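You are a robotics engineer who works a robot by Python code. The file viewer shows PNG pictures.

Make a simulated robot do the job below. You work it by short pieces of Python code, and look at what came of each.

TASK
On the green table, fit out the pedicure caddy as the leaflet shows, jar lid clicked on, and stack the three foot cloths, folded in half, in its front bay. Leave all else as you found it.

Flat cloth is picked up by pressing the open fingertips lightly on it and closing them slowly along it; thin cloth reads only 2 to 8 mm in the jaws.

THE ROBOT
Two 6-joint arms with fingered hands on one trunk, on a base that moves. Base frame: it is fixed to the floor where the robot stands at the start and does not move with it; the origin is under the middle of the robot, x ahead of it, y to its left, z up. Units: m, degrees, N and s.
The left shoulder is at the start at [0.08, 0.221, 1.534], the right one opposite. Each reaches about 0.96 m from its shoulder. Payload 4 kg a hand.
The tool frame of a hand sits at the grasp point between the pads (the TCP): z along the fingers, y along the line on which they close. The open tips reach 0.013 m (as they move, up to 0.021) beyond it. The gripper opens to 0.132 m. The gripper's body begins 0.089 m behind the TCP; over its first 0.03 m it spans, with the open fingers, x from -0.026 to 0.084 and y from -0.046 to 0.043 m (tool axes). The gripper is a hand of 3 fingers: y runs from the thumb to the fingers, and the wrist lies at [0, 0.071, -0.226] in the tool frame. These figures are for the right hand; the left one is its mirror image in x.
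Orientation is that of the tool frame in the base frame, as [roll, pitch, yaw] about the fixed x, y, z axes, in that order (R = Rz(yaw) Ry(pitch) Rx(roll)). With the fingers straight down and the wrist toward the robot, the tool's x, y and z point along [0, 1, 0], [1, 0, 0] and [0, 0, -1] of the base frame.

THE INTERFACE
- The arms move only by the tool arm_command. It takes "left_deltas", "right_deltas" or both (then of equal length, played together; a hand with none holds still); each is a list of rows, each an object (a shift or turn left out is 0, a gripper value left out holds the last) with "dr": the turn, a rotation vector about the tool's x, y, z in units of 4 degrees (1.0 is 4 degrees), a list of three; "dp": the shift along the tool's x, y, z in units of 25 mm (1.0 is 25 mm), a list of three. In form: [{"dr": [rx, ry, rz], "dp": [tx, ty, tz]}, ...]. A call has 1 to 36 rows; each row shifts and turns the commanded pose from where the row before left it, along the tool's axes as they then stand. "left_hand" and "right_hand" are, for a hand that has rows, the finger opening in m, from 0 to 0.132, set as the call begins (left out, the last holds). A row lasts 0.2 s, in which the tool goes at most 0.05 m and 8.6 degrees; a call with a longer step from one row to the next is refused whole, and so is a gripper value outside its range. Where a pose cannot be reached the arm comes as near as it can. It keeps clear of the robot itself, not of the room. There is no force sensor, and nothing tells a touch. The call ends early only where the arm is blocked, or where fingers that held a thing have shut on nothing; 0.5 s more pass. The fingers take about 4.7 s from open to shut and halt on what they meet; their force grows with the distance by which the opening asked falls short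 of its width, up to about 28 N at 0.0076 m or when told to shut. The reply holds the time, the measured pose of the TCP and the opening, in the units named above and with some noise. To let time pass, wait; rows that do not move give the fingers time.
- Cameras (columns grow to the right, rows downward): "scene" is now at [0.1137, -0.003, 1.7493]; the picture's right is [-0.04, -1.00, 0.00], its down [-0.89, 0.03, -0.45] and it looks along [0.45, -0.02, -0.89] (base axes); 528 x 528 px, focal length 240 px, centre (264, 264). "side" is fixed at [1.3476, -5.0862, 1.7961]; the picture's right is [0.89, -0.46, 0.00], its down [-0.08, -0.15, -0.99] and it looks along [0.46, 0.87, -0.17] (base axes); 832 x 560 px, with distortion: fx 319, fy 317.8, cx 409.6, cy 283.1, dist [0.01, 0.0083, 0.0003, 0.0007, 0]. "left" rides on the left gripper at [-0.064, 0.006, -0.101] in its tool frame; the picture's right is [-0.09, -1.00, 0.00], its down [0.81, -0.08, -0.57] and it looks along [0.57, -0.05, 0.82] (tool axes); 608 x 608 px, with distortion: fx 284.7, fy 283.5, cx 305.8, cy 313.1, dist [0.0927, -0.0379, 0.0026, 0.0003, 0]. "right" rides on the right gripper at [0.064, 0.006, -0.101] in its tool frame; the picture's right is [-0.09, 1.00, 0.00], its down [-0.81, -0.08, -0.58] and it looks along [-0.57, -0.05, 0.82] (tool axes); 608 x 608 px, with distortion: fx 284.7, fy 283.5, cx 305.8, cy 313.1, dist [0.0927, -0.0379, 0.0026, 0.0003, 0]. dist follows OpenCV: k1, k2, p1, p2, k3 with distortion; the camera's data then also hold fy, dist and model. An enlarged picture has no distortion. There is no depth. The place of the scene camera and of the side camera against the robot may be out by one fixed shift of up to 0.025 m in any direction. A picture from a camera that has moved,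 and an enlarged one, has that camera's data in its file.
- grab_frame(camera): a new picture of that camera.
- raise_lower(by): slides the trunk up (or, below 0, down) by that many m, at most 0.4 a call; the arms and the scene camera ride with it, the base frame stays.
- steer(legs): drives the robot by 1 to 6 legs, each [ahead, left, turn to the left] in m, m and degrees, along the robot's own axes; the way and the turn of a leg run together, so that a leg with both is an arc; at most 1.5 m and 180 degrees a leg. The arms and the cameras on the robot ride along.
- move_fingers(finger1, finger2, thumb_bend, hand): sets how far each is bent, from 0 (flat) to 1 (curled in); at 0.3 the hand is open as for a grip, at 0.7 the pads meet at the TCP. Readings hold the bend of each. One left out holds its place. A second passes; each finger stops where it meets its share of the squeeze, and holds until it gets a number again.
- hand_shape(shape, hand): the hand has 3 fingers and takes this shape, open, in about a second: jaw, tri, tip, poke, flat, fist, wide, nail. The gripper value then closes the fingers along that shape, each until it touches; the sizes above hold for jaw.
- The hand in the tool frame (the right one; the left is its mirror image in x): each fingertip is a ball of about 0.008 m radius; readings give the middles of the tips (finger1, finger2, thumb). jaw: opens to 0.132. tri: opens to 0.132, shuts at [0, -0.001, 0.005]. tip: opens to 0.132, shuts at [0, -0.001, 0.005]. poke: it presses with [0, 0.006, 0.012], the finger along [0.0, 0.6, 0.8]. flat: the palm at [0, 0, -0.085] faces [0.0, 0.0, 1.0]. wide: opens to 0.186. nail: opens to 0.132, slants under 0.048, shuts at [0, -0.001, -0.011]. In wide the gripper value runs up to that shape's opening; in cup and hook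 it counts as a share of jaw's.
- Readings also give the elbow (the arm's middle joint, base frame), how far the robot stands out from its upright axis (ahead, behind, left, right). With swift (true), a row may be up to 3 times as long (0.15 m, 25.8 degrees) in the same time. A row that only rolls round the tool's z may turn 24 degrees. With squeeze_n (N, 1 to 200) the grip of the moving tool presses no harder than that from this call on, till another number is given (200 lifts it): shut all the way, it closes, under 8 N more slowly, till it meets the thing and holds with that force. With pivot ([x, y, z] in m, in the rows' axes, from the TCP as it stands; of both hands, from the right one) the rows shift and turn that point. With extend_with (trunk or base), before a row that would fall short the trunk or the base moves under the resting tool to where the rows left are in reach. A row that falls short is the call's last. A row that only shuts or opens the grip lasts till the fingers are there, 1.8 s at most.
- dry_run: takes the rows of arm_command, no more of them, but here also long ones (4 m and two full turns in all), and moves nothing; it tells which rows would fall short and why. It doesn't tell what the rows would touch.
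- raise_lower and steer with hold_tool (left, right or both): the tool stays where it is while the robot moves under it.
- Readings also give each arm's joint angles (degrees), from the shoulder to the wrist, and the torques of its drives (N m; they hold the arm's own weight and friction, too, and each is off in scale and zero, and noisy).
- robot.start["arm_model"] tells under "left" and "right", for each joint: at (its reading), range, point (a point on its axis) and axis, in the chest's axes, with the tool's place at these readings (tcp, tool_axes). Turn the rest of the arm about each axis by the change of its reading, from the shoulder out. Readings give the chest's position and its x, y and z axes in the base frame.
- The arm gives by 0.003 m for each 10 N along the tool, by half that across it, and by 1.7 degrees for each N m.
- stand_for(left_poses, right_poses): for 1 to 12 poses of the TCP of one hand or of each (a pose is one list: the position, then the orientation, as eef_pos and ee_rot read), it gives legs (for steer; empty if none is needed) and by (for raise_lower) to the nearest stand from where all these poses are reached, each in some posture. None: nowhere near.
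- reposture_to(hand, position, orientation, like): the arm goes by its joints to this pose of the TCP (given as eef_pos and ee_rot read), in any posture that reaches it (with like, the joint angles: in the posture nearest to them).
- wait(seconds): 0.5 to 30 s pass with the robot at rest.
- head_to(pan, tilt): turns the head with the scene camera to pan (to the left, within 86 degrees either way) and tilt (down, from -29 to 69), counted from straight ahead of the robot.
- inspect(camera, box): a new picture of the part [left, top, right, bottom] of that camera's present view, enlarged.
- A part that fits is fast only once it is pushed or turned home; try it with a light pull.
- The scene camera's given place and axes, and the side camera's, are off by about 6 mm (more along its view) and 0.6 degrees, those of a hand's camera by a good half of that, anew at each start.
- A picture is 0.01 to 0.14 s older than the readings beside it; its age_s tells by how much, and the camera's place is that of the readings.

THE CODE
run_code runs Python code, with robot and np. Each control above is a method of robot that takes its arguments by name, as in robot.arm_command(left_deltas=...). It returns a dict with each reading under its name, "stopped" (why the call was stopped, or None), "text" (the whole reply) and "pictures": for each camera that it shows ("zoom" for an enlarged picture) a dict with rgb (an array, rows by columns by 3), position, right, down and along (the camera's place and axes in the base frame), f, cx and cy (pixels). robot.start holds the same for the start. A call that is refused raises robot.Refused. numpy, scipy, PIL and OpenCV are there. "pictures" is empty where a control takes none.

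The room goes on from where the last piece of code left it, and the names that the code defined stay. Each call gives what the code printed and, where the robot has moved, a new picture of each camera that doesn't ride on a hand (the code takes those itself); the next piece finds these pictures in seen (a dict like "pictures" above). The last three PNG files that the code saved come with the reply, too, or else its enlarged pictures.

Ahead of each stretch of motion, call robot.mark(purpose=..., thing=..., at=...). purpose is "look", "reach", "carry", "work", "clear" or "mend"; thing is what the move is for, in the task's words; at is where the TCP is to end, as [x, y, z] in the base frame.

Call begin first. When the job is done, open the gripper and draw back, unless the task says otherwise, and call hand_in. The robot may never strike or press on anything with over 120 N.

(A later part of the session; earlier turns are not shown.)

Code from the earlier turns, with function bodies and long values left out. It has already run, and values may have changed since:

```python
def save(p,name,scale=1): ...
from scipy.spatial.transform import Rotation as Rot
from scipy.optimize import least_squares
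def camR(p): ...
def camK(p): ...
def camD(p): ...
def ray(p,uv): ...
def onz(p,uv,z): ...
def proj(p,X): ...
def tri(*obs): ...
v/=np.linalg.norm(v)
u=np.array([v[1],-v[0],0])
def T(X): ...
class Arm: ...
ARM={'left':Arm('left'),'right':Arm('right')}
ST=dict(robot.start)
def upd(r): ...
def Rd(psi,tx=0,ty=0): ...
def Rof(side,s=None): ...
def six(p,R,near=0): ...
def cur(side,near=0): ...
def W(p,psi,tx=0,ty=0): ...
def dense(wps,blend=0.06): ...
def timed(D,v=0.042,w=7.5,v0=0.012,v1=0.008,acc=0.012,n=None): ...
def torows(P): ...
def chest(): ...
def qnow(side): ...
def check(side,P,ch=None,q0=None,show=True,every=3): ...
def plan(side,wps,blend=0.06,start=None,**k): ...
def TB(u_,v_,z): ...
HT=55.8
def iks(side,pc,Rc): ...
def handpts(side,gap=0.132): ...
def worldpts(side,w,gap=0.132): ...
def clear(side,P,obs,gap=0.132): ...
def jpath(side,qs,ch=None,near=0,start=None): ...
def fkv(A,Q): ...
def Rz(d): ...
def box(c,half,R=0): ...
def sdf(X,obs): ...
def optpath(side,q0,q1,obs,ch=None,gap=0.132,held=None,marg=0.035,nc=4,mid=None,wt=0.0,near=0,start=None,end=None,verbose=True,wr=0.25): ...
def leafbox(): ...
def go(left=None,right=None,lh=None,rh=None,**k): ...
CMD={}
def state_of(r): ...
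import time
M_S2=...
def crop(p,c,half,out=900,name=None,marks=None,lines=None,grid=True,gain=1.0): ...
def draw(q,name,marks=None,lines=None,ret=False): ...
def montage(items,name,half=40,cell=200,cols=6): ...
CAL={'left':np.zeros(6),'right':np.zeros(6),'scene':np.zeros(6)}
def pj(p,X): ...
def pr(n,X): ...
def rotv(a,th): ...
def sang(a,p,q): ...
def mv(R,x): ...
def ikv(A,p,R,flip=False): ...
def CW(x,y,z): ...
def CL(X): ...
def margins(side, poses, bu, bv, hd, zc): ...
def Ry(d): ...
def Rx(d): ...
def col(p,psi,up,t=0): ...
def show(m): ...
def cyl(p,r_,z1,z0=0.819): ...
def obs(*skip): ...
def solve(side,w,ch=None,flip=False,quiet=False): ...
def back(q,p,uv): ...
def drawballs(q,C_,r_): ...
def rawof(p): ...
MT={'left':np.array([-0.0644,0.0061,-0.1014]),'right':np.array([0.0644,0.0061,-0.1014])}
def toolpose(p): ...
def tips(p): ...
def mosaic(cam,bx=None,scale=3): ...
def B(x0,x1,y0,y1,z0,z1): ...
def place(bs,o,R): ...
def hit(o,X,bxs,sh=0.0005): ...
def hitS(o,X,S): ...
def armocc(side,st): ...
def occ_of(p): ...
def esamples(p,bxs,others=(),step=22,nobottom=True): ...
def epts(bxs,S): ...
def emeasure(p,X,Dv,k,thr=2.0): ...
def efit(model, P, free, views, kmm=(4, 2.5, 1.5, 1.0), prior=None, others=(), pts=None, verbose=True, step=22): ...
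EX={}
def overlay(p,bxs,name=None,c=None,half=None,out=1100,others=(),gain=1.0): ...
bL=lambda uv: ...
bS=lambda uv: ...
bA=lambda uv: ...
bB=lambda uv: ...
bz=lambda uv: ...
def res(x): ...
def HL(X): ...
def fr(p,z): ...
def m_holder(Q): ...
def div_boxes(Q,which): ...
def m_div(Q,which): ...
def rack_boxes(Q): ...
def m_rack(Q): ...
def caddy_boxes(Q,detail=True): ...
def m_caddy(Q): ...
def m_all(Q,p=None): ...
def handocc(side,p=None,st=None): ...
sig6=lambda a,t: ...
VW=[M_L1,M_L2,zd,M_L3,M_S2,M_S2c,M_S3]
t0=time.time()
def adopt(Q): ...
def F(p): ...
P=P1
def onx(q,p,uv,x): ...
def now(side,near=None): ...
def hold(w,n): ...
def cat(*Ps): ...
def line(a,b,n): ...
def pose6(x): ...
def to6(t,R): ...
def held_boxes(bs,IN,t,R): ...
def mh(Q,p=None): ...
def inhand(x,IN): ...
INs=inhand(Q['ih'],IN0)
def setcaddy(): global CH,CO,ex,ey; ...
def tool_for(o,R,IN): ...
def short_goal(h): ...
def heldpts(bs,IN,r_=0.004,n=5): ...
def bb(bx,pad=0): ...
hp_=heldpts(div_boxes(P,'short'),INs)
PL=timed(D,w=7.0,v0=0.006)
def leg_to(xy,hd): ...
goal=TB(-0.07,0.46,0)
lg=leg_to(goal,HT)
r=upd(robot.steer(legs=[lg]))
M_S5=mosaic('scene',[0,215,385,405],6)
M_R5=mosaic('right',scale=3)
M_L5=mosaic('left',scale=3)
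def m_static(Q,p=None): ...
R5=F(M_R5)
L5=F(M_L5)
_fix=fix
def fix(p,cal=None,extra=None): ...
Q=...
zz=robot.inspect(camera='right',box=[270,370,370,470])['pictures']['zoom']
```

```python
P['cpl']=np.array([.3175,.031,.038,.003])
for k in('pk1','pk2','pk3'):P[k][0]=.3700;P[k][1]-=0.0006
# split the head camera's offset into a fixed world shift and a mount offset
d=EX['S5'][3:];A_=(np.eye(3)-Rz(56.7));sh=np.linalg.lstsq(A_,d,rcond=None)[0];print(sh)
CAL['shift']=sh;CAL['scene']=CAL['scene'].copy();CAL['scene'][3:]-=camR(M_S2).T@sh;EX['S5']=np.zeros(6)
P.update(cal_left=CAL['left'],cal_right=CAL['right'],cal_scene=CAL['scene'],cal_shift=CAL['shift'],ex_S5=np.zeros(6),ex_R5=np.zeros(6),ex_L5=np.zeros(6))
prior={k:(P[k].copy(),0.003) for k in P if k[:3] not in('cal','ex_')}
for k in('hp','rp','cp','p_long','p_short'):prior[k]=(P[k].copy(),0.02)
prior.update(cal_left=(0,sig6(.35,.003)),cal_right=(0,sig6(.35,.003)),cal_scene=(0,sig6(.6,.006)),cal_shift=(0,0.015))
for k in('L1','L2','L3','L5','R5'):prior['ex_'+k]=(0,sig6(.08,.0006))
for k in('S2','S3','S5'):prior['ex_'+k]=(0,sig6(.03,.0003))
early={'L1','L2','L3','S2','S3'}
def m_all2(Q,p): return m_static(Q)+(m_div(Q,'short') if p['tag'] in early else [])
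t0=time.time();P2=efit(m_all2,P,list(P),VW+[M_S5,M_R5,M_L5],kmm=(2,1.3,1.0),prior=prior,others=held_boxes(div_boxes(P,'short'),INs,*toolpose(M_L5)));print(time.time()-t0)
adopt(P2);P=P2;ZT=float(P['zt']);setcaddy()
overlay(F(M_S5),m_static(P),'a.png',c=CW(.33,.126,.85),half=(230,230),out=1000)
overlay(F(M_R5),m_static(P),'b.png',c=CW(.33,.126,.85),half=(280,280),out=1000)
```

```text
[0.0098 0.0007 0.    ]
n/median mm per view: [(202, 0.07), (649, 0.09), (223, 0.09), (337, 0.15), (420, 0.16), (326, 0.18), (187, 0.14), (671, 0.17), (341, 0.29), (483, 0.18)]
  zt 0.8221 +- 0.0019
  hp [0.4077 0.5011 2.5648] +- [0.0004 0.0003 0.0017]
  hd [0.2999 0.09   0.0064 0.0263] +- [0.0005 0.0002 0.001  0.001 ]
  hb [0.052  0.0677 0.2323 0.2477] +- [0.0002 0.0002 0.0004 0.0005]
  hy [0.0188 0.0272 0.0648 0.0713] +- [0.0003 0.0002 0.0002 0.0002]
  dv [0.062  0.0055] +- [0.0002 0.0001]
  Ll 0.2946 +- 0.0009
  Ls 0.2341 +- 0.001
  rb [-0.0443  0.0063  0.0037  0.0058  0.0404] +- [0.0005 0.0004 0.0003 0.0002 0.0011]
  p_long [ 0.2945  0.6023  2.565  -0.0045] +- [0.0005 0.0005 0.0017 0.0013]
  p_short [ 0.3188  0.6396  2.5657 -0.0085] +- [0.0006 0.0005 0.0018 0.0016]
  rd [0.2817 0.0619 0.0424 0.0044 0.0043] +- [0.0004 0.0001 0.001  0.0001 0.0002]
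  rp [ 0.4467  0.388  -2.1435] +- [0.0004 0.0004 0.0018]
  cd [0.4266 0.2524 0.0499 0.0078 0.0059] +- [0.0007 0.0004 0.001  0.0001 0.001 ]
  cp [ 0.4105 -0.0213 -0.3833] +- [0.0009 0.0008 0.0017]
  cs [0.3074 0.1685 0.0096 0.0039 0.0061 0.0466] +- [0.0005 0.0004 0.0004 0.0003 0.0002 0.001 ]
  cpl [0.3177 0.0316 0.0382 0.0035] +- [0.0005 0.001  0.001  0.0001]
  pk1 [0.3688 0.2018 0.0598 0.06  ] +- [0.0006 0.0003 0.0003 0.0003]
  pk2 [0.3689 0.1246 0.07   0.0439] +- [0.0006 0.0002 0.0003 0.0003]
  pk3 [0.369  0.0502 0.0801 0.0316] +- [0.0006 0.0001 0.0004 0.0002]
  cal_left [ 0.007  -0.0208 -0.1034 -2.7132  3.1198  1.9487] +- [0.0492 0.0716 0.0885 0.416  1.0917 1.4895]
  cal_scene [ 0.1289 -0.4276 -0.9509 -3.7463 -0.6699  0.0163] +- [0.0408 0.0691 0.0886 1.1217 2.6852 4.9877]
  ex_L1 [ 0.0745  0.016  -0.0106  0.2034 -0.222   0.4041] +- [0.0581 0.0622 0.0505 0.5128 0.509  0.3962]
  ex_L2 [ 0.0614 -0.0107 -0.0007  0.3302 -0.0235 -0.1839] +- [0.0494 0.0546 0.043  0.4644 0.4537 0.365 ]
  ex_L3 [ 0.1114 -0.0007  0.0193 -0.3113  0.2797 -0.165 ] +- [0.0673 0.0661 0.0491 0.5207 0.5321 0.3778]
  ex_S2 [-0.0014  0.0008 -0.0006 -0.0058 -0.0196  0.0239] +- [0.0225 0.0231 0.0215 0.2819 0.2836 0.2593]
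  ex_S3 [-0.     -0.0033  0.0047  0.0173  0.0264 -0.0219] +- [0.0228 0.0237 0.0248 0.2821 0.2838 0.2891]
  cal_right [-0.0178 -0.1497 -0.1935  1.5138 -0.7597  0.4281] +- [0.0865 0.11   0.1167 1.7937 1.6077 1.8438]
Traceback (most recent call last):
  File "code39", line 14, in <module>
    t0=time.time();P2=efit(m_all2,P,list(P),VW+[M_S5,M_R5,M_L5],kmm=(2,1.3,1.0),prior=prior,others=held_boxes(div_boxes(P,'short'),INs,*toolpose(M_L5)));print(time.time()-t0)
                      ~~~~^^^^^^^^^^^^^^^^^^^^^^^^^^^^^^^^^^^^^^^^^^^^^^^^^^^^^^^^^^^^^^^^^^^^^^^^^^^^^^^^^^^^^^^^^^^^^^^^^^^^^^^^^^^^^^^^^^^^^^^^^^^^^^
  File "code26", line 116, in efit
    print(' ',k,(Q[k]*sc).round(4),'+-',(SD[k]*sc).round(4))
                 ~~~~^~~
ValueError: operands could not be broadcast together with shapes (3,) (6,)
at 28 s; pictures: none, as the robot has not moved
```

```python
t0=time.time();P2=efit(m_all2,P,list(P),VW+[M_S5,M_R5,M_L5],kmm=(2,1.1),prior=prior,others=held_boxes(div_boxes(P,'short'),INs,*toolpose(M_L5)),verbose=False);print(time.time()-t0)
adopt(P2);P=P2;ZT=float(P['zt']);setcaddy()
for k in P:
    if k[:3] in('cal','ex_') or k in('zt','cp','cd','cs','cpl'):print(k,P[k])
overlay(F(M_S5),m_static(P),'a.png',c=CW(.33,.126,.85),half=(230,230),out=1000)
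overlay(F(M_R5),m_static(P),'b.png',c=CW(.33,.126,.85),half=(280,280),out=1000)
FL=ZT+P['cd'][4]
t,R=tool_for(*short_goal(0.052),INs);hov=six(t,R,157);print(hov)
w0=now('left',216);print(w0)
D=optpath('left',qnow('left'),solve('left',hov),obs(),gap=0.005,held=hp_,start=w0,end=hov,marg=0.045)
PL=timed(D,w=7.0,v1=0.004);check('left',PL,every=2)
print(robot.dry_run(left_deltas=torows(PL))['text'])
```

```text
29.343718767166138
zt 0.8222220533797783
cd [0.4266 0.2523 0.0499 0.0077 0.0062]
cp [ 0.4106 -0.0213 -0.3831]
cs [0.3074 0.1685 0.0095 0.0039 0.0061 0.0466]
cpl [0.3178 0.0314 0.038  0.0035]
cal_left [ 0.     -0.0006 -0.0019 -0.0026  0.0031  0.0019]
cal_scene [ 0.0022 -0.0075 -0.0167 -0.0037 -0.0007  0.    ]
ex_L1 [ 0.0013  0.0003 -0.0001  0.0002 -0.0002  0.0004]
ex_L2 [ 0.0011 -0.0001  0.      0.0003 -0.     -0.0002]
ex_L3 [ 0.0019  0.0001  0.0002 -0.0003  0.0003 -0.0002]
ex_S2 [-0.  0.  0. -0. -0.  0.]
ex_S3 [ 0.     -0.      0.0001  0.      0.     -0.    ]
cal_right [-0.0005 -0.0025 -0.0035  0.0014 -0.0007  0.0006]
cal_shift [0.0109 0.0002 0.0017]
ex_S5 [-0.  0. -0. -0. -0. -0.]
ex_R5 [ 0.0001 -0.0002  0.0001 -0.     -0.     -0.    ]
ex_L5 [ 0.0016  0.0001 -0.0001 -0.0002  0.     -0.    ]
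[  0.7431  -0.0182   0.9296 158.3984   2.5032   6.0534]
[  0.2526   0.4199   1.0299 216.3751  -0.0868   0.0788]
q [-65.  22.  59.  10. -49. 162.] margin [ 42.  88.  42. 154.  66.  10.]
clear [0.064 0.052 0.048 0.045 0.053 0.05  0.056 0.068 0.079 0.073 0.054 0.055 0.059 0.052 0.044 0.028] max tilt 12 len 0.69
0 [  0.253   0.42    1.03  216.375  -0.087   0.079] [ 34. -11. 114.  32. -80. 126.] elbow [0.2  0.04 1.21] 
2 [  0.298   0.406   1.031 210.888  -1.944   1.373] [ 26. -10. 114.  30. -80. 130.] elbow [0.2  0.04 1.21] 
4 [  0.372   0.374   1.025 202.232  -4.832   3.529] [ 11.  -9. 113.  27. -81. 136.] elbow [0.19 0.05 1.21] 
6 [  0.442   0.331   1.014 194.204  -6.895   5.856] [ -2.  -7. 109.  24. -80. 142.] elbow [0.2  0.06 1.21] 
8 [  0.508   0.283   1.002 186.882  -7.566   7.994] [-15.  -4. 104.  22. -77. 148.] elbow [0.21 0.08 1.21] 
10 [  0.57    0.229   0.991 180.126  -6.861   9.636] [-28.   1.  97.  20. -74. 152.] elbow [0.24 0.09 1.21] 
12 [  0.628   0.169   0.985 173.736  -4.81   10.558] [-39.   6.  91.  17. -71. 156.] elbow [0.27 0.09 1.22] 
14 [  0.68    0.105   0.981 167.694  -1.711  10.324] [-49.  11.  83.  14. -67. 159.] elbow [0.31 0.08 1.23] 
16 [  0.721   0.041   0.966 162.602   0.964   8.68 ] [-58.  17.  73.  11. -60. 161.] elbow [0.35 0.07 1.24] 
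18 [  0.738  -0.      0.943 159.612   2.154   6.95 ] [-63.  20.  64.  10. -53. 162.] elbow [0.37 0.05 1.25] 
20 [  0.743  -0.018   0.93  158.398   2.503   6.053] [-65.  22.  59.  10. -49. 162.] elbow [0.37 0.04 1.25] 
left rows 20 worst margin(deg,row,joint) (np.float64(9.9), 19, 5) err 0.0000 max dq 7.2 min elbow z 1.21
every row is in reach
left fingertips at the last pose, as now bent (base frame): [[0.739, -0.003, 0.926], [0.73, -0.026, 0.925], [0.75, -0.021, 0.925]]
at 28 s; pictures: scene, side, a.png, b.png
```

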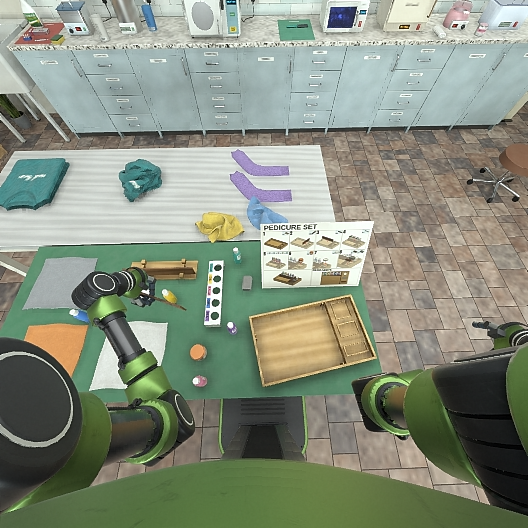

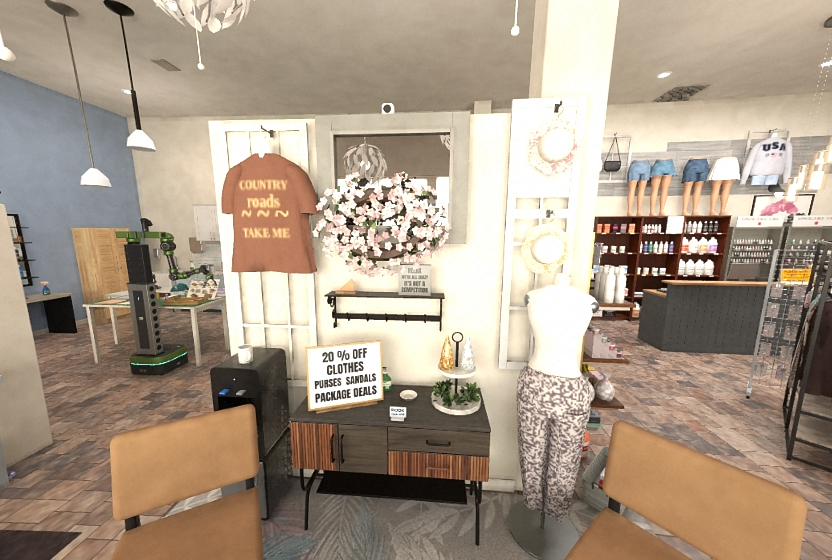

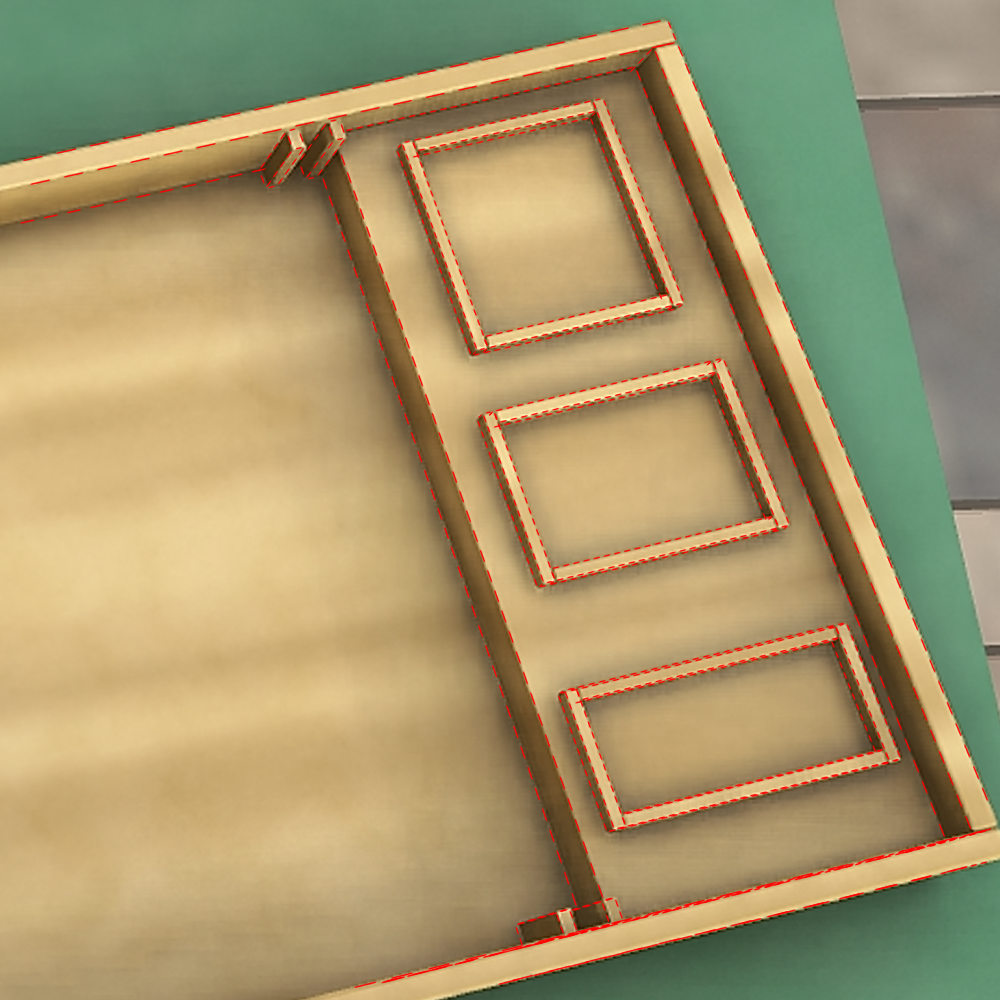

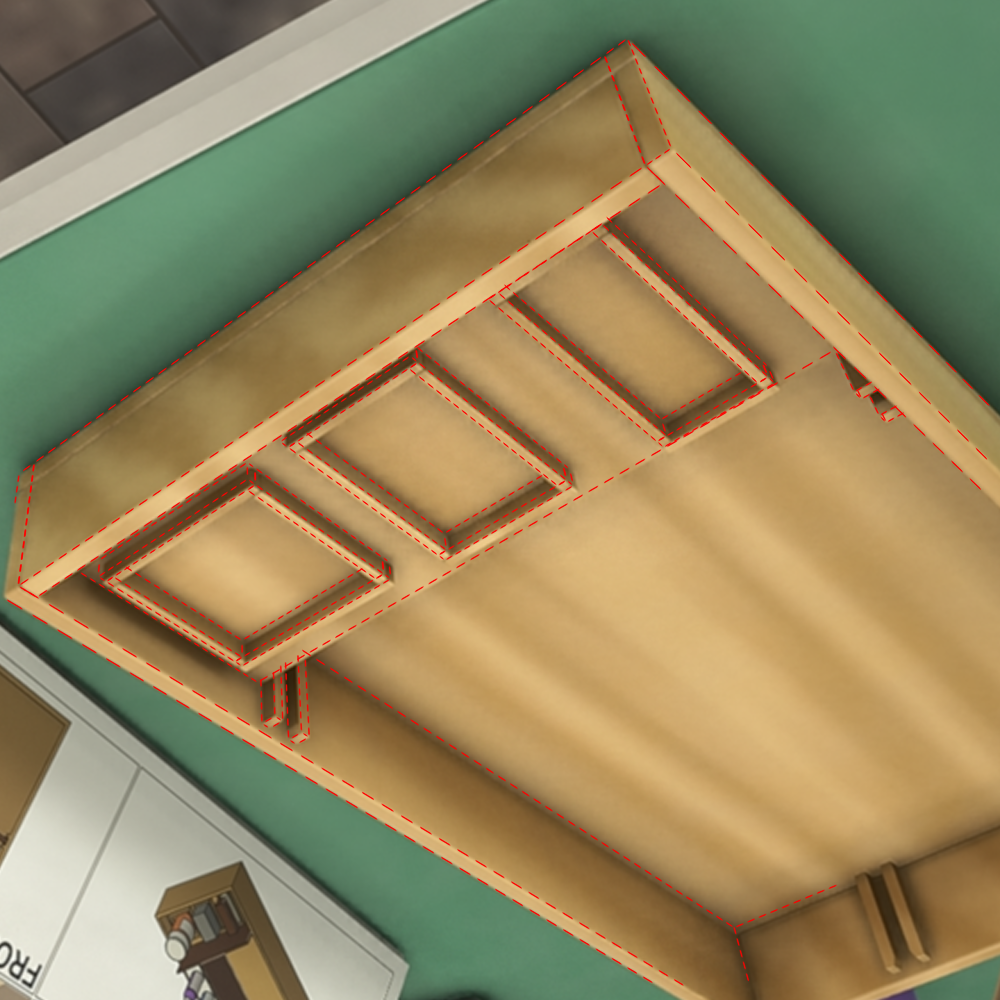

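```python
robot.mark(purpose='carry',thing='short divider',at=[*hov[:2],0.877])
r=go(PL)
NV=[5]
def boxaround(cam,X,pad=12):
    p=robot.grab_frame(camera=cam)['pictures'][cam];p['cam']=cam;uv=proj(fix(p),np.array(X));N=p['rgb'].shape[0]
    return [int(x) for x in np.r_[np.clip(uv.min(0)-pad,0,N),np.clip(uv.max(0)+pad,0,N)]]
def shots(X,cams=('left','right','scene'),sc={'left':3,'right':5,'scene':6}):
    NV[0]+=1;out={}
    for c in cams:
        bx=boxaround(c,X) if X is not None else None
        m=mosaic(c,bx,sc[c]);m['tag']=c[0].upper()+str(NV[0]);out[c]=m
    return out
def corners(bs): return np.array([c+R@(h*[a,b,d]) for c,h,R in bs for a in(-1,1) for b in(-1,1) for d in(-1,1)])
def relfit(S,side,bsf,IN,static,goal,sig=(1.0,.0015),kmm=(2.5,1.5,1.0),others=(),fitbs=None):
    # step 1: each view's pose on the static model; step 2: the held thing in those views
    hv=S[side];tw,Rw=toolpose(hv);hb=held_boxes(bsf,IN,tw,Rw)
    for c,m in S.items():
        k='ex_'+m['tag'];Q=efit(static,{**P,k:np.zeros(6)},[k],[m],kmm=kmm,prior={k:(0,sig6(.12,.001))},others=hb+list(others),verbose=False);EX[m['tag']]=Q[k];print(m['tag'],np.degrees(Q[k][:3]).round(2),(Q[k][3:]*1e3).round(1))
    e=EX[hv['tag']];Re=Rot.from_rotvec(e[:3]).as_matrix();cp_=fix(hv)['position'];tw2=cp_+e[3:]+Re@(tw-cp_);Rw2=Re@Rw
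    Q=efit(lambda Q,p:held_boxes(fitbs or bsf,inhand(Q['ih'],IN),tw2,Rw2),{**P,'ih':np.zeros(6)},['ih'],list(S.values()),kmm=kmm,prior={'ih':(0,sig6(*sig))},others=static(P,None)+list(others))
    IN2=inhand(Q['ih'],IN);o=tw2+Rw2@IN2[0];R=Rw2@IN2[1]
    go_,gR=goal;print('offset in goal axes mm',((o-go_)@gR*1e3).round(1),'rot',Rot.from_matrix(gR.T@R).as_rotvec(degrees=True).round(2))
    INeff=(Rw.T@(o-tw),Rw.T@R)
    return IN2,INeff,place(bsf,o,R)
bsS=div_boxes(P,'short');hb=held_boxes(bsS,INs,*tool_for(*short_goal(0.052),INs))
S6=shots(np.vstack([corners(hb),CW(.25,0,ZT),CW(.25,.252,ZT),CW(.427,0,ZT+.05),CW(.427,.252,ZT+.05)]))
INs2,INe,hb=relfit(S6,'left',bsS,INs,lambda Q,p:m_caddy(Q),short_goal(0.052),fitbs=bsS[:1])
for c,n_ in zip(S6,'abc'):overlay(F(S6[c]),hb+m_caddy(P),n_+'.png',c=hb[0][0]-[0,0,.03],half={'left':700,'right':480,'scene':260}[c],out=1100)
```

```text
t 32.2 stopped None
left at [  0.7421  -0.0184   0.9288 158.4059   2.559    6.1929] err [-1.  -0.2 -0.8  0.   0.1  0.1] gap 0.0045 q [-65.1, 21.2, 0.0, 60.1, 9.5, -49.0, 162.6]
L6 [-0.12  0.13 -0.17] [ 1.3 -0.5 -0.6]
R6 [ 0.03 -0.   -0.05] [-0.5 -0.5 -0.6]
S6 [-0.02  0.01  0.04] [-0.   0.2  0.1]
n/median mm per view: [(111, 0.12), (108, 0.21), (18, 0.19)]
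  ih [-0.0085 -0.0089 -0.0062  0.0017 -0.0001 -0.0013] +- [0.0022 0.0013 0.0008 0.0002 0.0001 0.0001]
offset in goal axes mm [2.6 0.8 0.1] rot [-0.75  0.23  0.1 ]
at 32 s; pictures: scene, side, a.png, b.png, c.png
```

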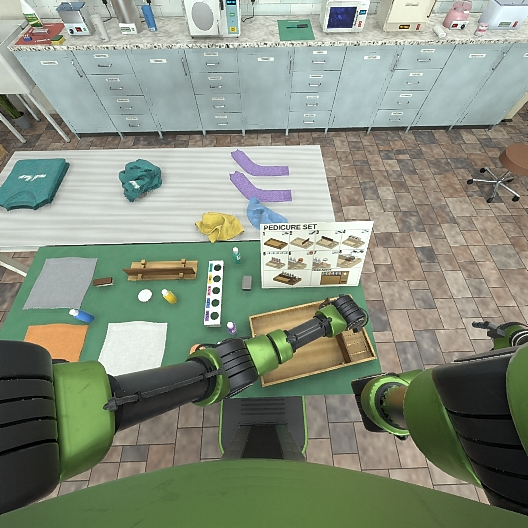

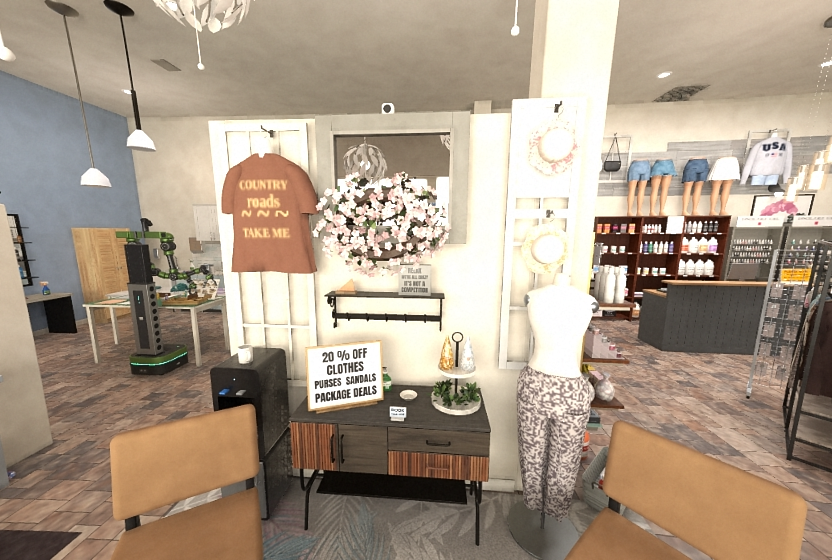

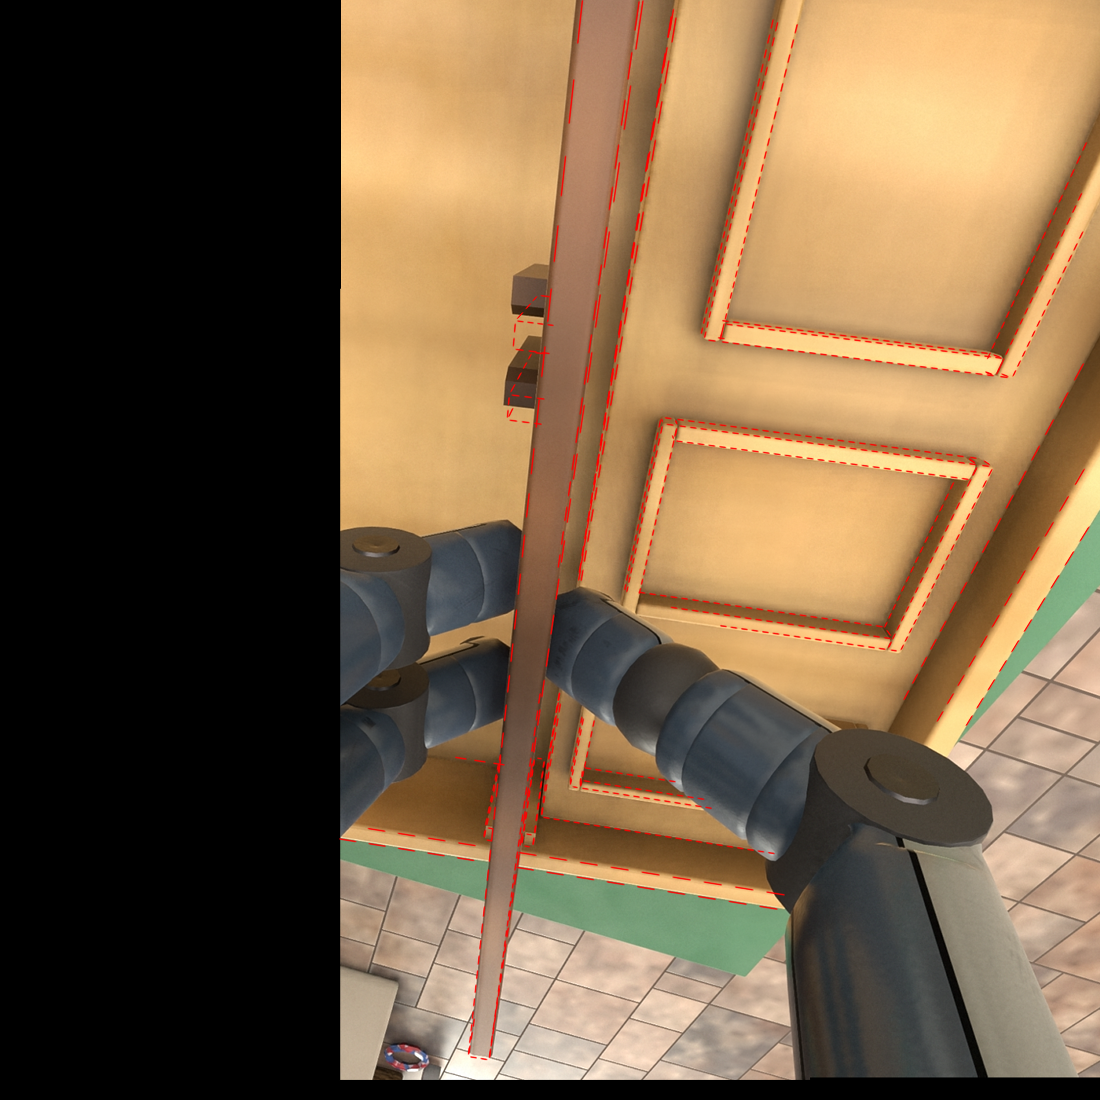

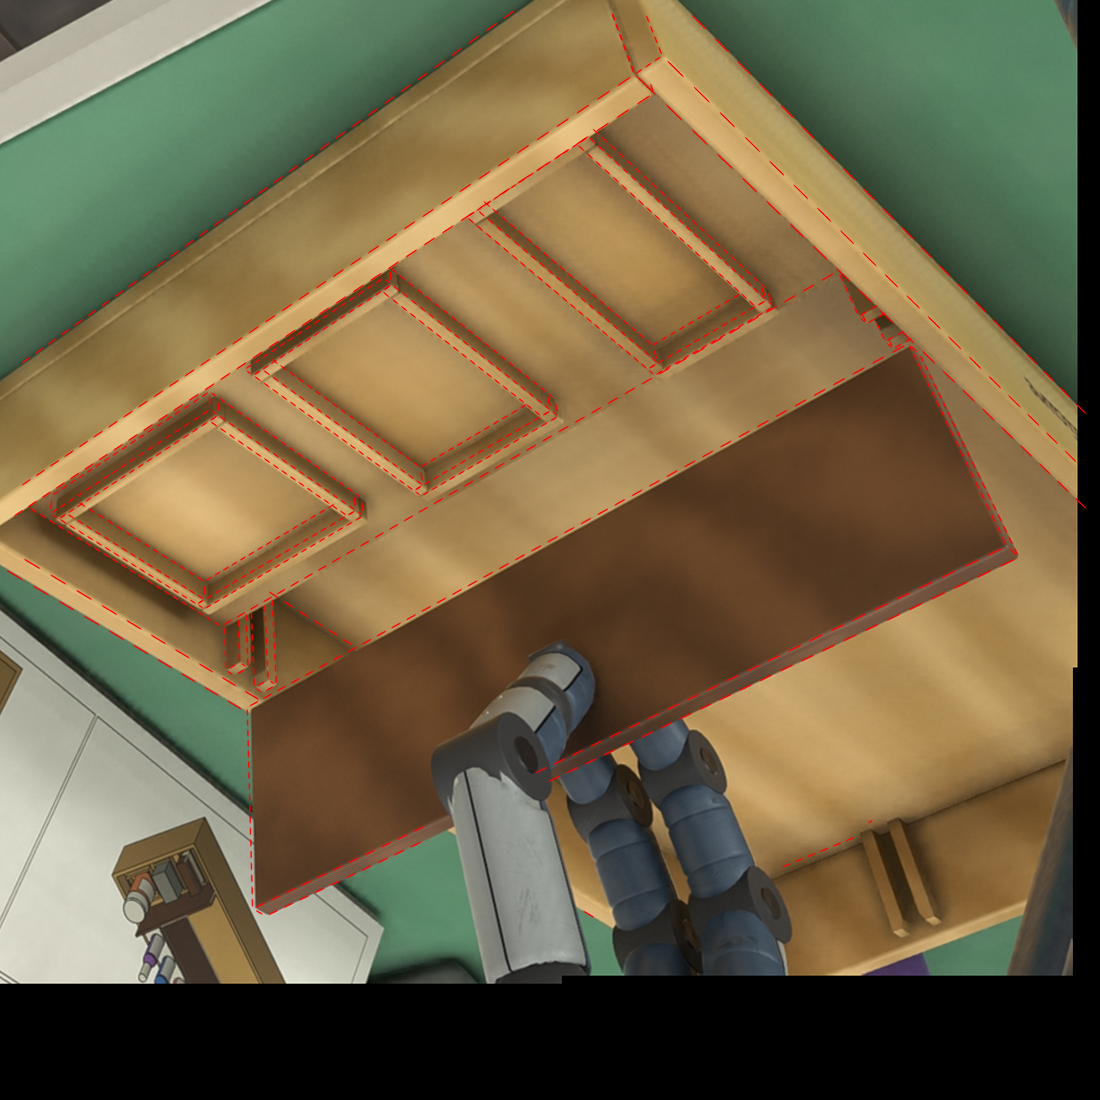

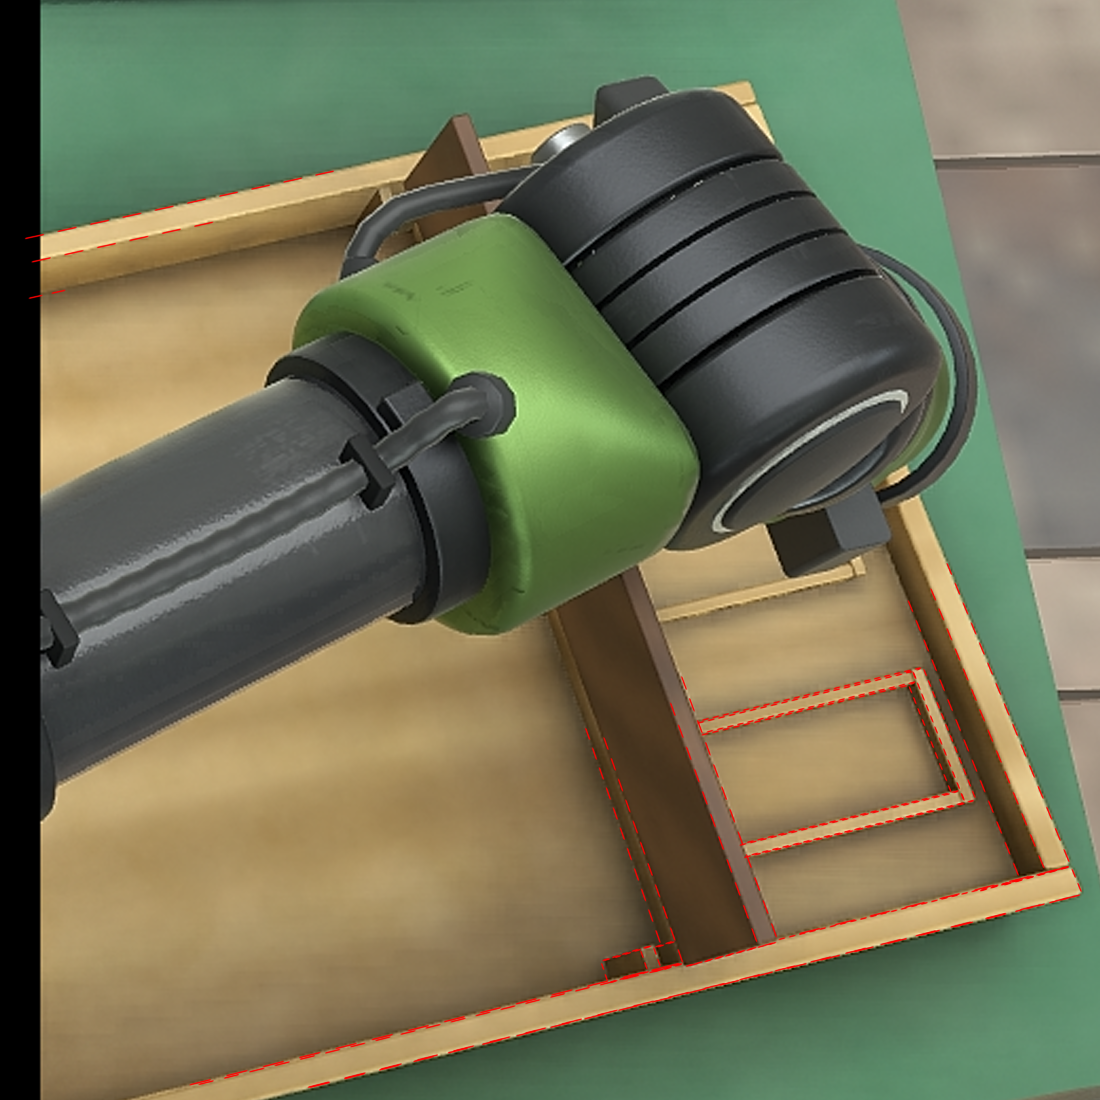

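```python
R6=F(S6['right']);Sc6=F(S6['scene'])
ims=[]
for p,y,h in((R6,0.008,70),(R6,0.244,70),(Sc6,0.008,40),(Sc6,0.244,40)):
    q=crop(p,pj(p,CW(.3074,y,ZT+.055)),h,600);q.pop('lg',None);q['st']={};q.pop('tips',None);ims.append(overlay(q,hb+m_caddy(P)))
save(np.vstack([np.hstack(ims[:2]),np.hstack(ims[2:])]),'a.png')
print([CL(x).round(4) for x in corners(hb[:1])[::2]])
```

```text
[array([0.3052, 0.2407, 0.881 ]), array([0.3107, 0.2407, 0.8809]), array([0.3056, 0.0065, 0.88  ]), array([0.3111, 0.0065, 0.88  ])]
at 32 s; pictures: a.png
```

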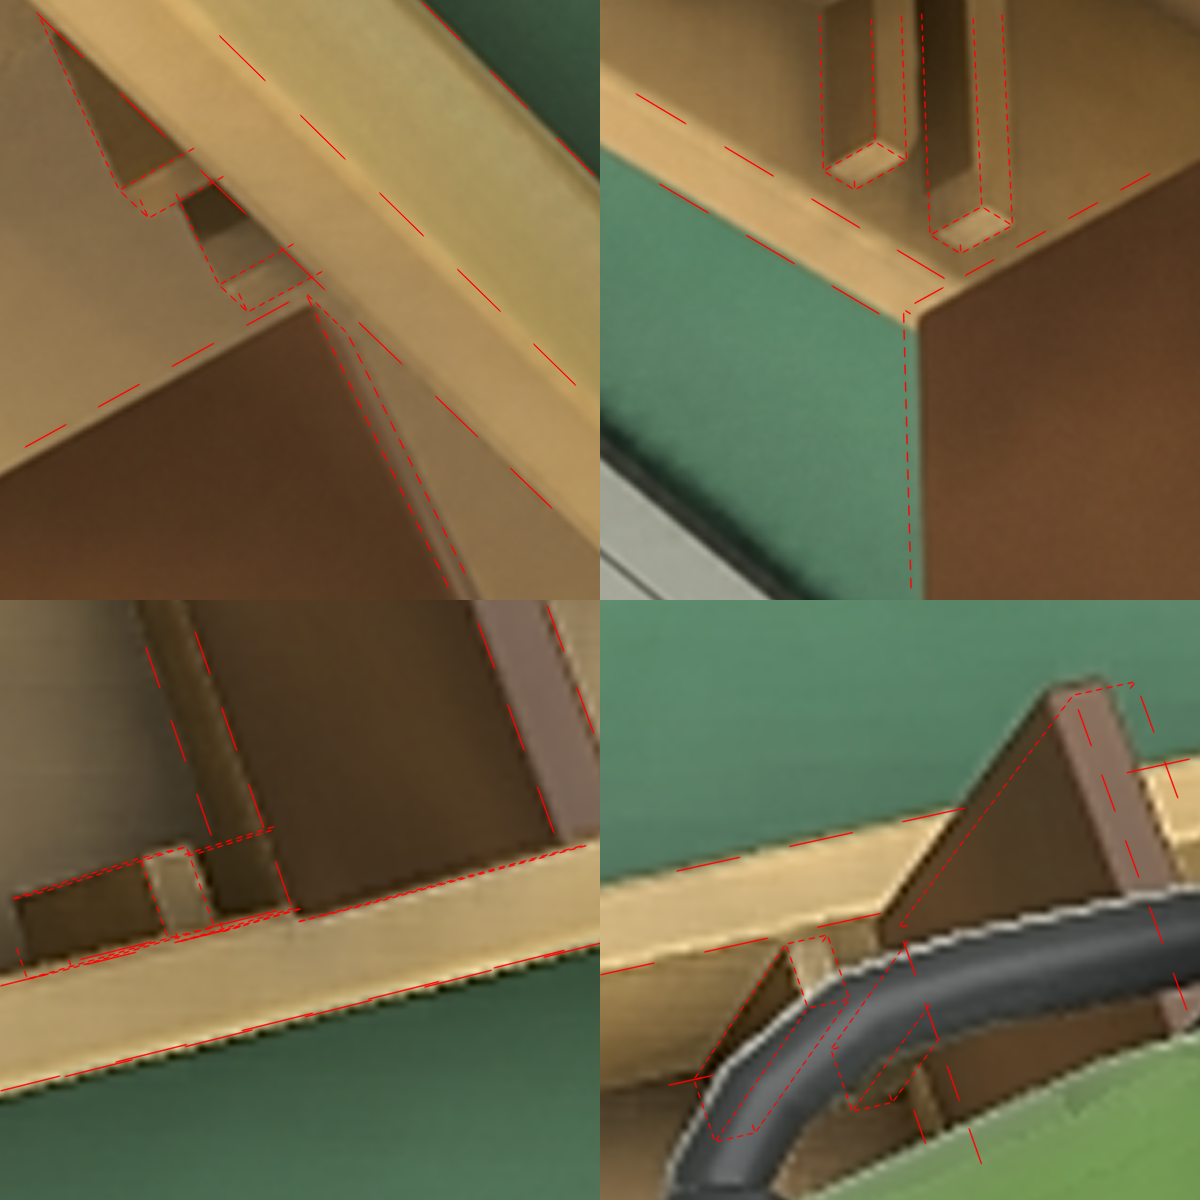

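```python
def armocc(side,st):
    M=np.array(st['chest axes']).T;c=np.array(st['chest position']);q=np.radians(np.array(st[side+'_joint angles'])[[0,1,3,4,5,6]]);p,R,P_,_=ARM[side].fk(q,True)
    P_=P_@M.T+c;p=M@p+c;R=M@R;S=[]
    for a,b,r_ in((P_[1],P_[2],.062),(P_[2],P_[4],.044),(P_[4],p+R@[0,0,-0.12],.042)):
        for s in np.linspace(0,1,14):S.append([*(a+(b-a)*s),r_])
    S.append([*P_[4],0.055]);S.append([*P_[2],0.075]);S.append([*(p+R@(MT[side]*[1.05,1,1.08])),0.016])
    return np.vstack([np.array(S),handocc(side,st=st)])
qs=[crop(p,pj(p,CW(.3074,y,ZT+.055)),h,600) for p,y,h in((R6,0.008,70),(R6,0.244,70),(Sc6,0.008,40),(Sc6,0.244,40))]
o0,R0_=hb[0][0]-hb[0][2]@[0,0,.031],hb[0][2]
def res(x):
    R=R0_@Rot.from_rotvec(x[:3]).as_matrix();o=o0+R0_@x[3:6];L_=x[6];t=.00275;h=.062
    pt=lambda a,b,c:o+R@[a*L_/2,b*t,c*h]
    e=[(pj(qs[0],pt(1,1,0))-[311,305])/12,(pj(qs[1],pt(-1,1,0))-[318,319])/12,(pj(qs[2],pt(1,-1,0))-[299,317])/11,(pj(qs[2],pt(1,-1,1))-[563,243])/11,(pj(qs[3],pt(-1,-1,1))-[449,88])/11,(pj(qs[3],pt(-1,1,1))-[503,76])/11,(pj(qs[3],pt(-1,-1,0))-[277,320])/11]
    return np.r_[np.concatenate(e)/0.25,x[:3]/np.radians(1),x[3:6]/.003,(L_-.234)/.001]
s=least_squares(res,np.r_[np.zeros(6),.234],x_scale=1e-3);x=s.x;print(s.fun.round(1),np.degrees(x[:3]),x[3:]*1e3)
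R=R0_@Rot.from_rotvec(x[:3]).as_matrix();o=o0+R0_@x[3:6];g_o,g_R=short_goal(.052)
print('points:',((o-g_o)@g_R*1e3).round(1),Rot.from_matrix(g_R.T@R).as_rotvec(degrees=True).round(2))
P['Ls']=np.array(x[6]);bsS=div_boxes(P,'short')
tw,Rw=toolpose(S6['left']);INp=(Rw.T@(o-tw),Rw.T@R)
def mj(Q,p): return m_caddy(Q)+held_boxes(bsS[:1],inhand(Q['ih'],INp),tw,Rw)
ks=['ex_L6','ex_R6','ex_S6']
Q=efit(mj,{**P,'ih':np.zeros(6),**{k:EX[k[3:]] for k in ks}},['ih']+ks,list(S6.values()),kmm=(1.5,1,.8),prior={'ih':(0,sig6(1,.002)),**{k:(0,sig6(.2,.0015)) for k in ks}})
adopt({k:Q[k] for k in ks});INe=inhand(Q['ih'],INp);o=tw+Rw@INe[0];R=Rw@INe[1]
print('edges:',((o-g_o)@g_R*1e3).round(1),Rot.from_matrix(g_R.T@R).as_rotvec(degrees=True).round(2))
hb=place(bsS,o,R);R6=F(S6['right']);Sc6=F(S6['scene']);ims=[]
for p,y,h in((R6,0.008,70),(R6,0.244,70),(Sc6,0.008,40),(Sc6,0.244,40)):
    q=crop(p,pj(p,CW(.3074,y,ZT+.055)),h,500);q.pop('lg',None);q['st']={};q.pop('tips',None);ims.append(overlay(q,hb+m_caddy(P)))
save(np.vstack([np.hstack(ims[:2]),np.hstack(ims[2:])]),'a.png')
overlay(F(S6['left']),hb+m_caddy(P),'b.png',c=hb[0][0]-[0,0,.03],half=(350,700),out=1400)
```

```text
[-0.6  0.4 -1.7  0.7  0.3  0.6 -0.3  0.  -1.2  0.4  1.7 -0.3 -0.9  1.7  0.  -0.3  0.5 -0.1 -0.3  0.2  0.7] [ 0.0216 -0.2997  0.4727] [ -0.4274  -1.0105   0.4944 234.6826]
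points: [ 2.1 -0.2  0.6] [-0.73 -0.06  0.58]
n/median mm per view: [(654, 0.15), (516, 0.24), (214, 0.24)]
  ih [-0.004  -0.0002  0.0051  0.0005 -0.0007  0.0002] +- [0.0025 0.0016 0.001  0.0002 0.0001 0.0002]
  ex_L6 [-0.1803  0.1907 -0.2024  1.598  -0.2708 -0.66  ] +- [0.083  0.0814 0.0343 0.2697 0.2577 0.2108]
  ex_R6 [ 0.076  -0.1418 -0.1409 -1.4506 -1.1831 -0.1172] +- [0.0688 0.0766 0.0526 0.619  0.3968 0.6359]
  ex_S6 [-0.0155  0.0413  0.0262  0.6819  0.1373 -0.0907] +- [0.0753 0.0715 0.0455 1.1906 1.2708 0.7844]
edges: [2.6 0.3 0.3] [-0.96 -0.08  0.29]
at 32 s; pictures: a.png, b.png
```

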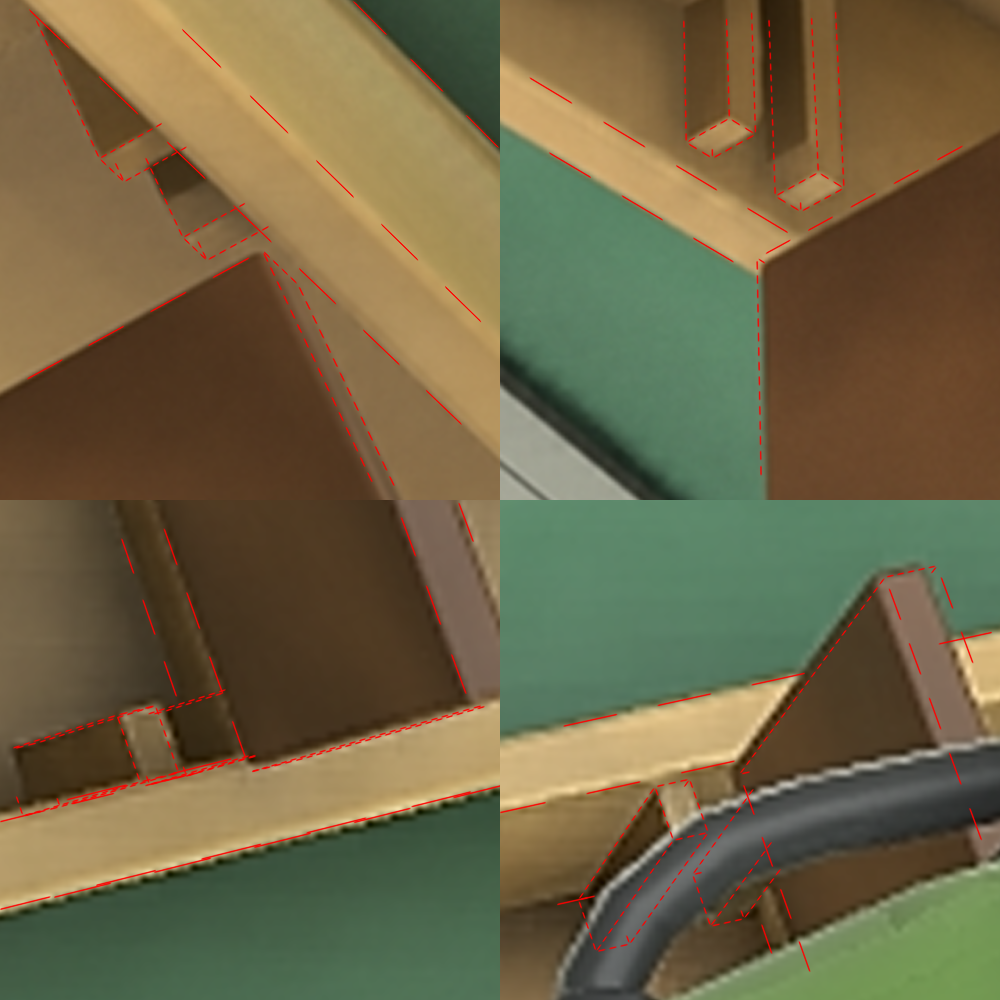

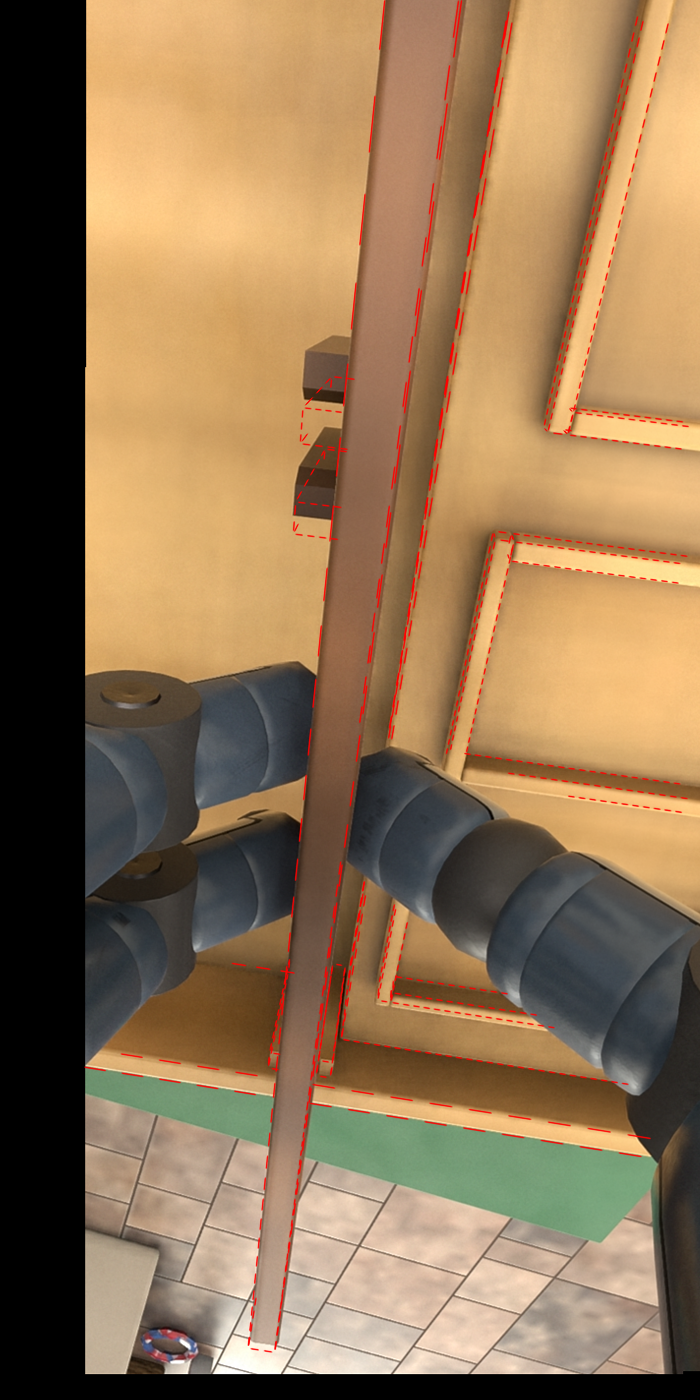

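```python
def INfrom(off,rot,goal,tw,Rw):
    o=goal[0]+goal[1]@(np.array(off)/1e3);R=goal[1]@Rot.from_rotvec(rot,degrees=True).as_matrix();return (Rw.T@(o-tw),Rw.T@R)
INe=INfrom([2.2,0,.5],[-.8,-.07,.48],short_goal(.052),tw,Rw)
wg=lambda h:six(*tool_for(*short_goal(h),INe),157)
w0=now('left');PL=cat(line(w0,wg(.049),2),line(wg(.049),wg(.033),4))
r=go(PL);w=now('left');print(w-wg(.033))
def ends(S,hb,pts,name='a.png',st=None):
    ims=[]
    for c,h in(('right',70),('scene',40)):
        p=F(S[c])
        for X in pts:
            q=crop(p,pj(p,X),h*p['f']/(1423 if c=='right' else 1439),500);q.pop('lg',None);q['st']={};q.pop('tips',None);ims.append(overlay(q,hb+(st or m_caddy(P))))
    n=len(pts);save(np.vstack([np.hstack(ims[:n]),np.hstack(ims[n:])]),name)
hb=held_boxes(bsS,INe,w[:3],Rd(*w[3:]))
S7=shots(corners(hb),cams=('right','scene'));EX[S7['right']['tag']]=EX['R6'];EX[S7['scene']['tag']]=EX['S6']
ends(S7,hb,[CW(.3074,.008,ZT+.052),CW(.3074,.244,ZT+.052)])
```

```text
t 34.1 stopped None
left at [  0.7424  -0.0157   0.9096 158.0098   2.2826   5.1176] err [-0.6  1.1  0.3  0.1  0.  -0.4] gap 0.0045 q [-64.7, 21.5, 0.0, 56.1, 10.9, -44.4, 160.4]
[ 0.0001  0.0005  0.0003  0.1092  0.002  -0.3232]
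Traceback (most recent call last):
  File "code44", line 16, in <module>
    ends(S7,hb,[CW(.3074,.008,ZT+.052),CW(.3074,.244,ZT+.052)])
    ~~~~^^^^^^^^^^^^^^^^^^^^^^^^^^^^^^^^^^^^^^^^^^^^^^^^^^^^^^^
  File "code44", line 13, in ends
    n=len(pts);save(np.vstack([np.hstack(ims[:n]),np.hstack(ims[n:])]),name)
                    ~~~~~~~~~^^^^^^^^^^^^^^^^^^^^^^^^^^^^^^^^^^^^^^^^^
ValueError: all the input array dimensions except for the concatenation axis must match exactly, but along dimension 1, the array at index 0 has size 998 and the array at index 1 has size 1000
at 34 s; pictures: scene, side, 227_zoom.png, 229_zoom.png, 230_zoom.png
```

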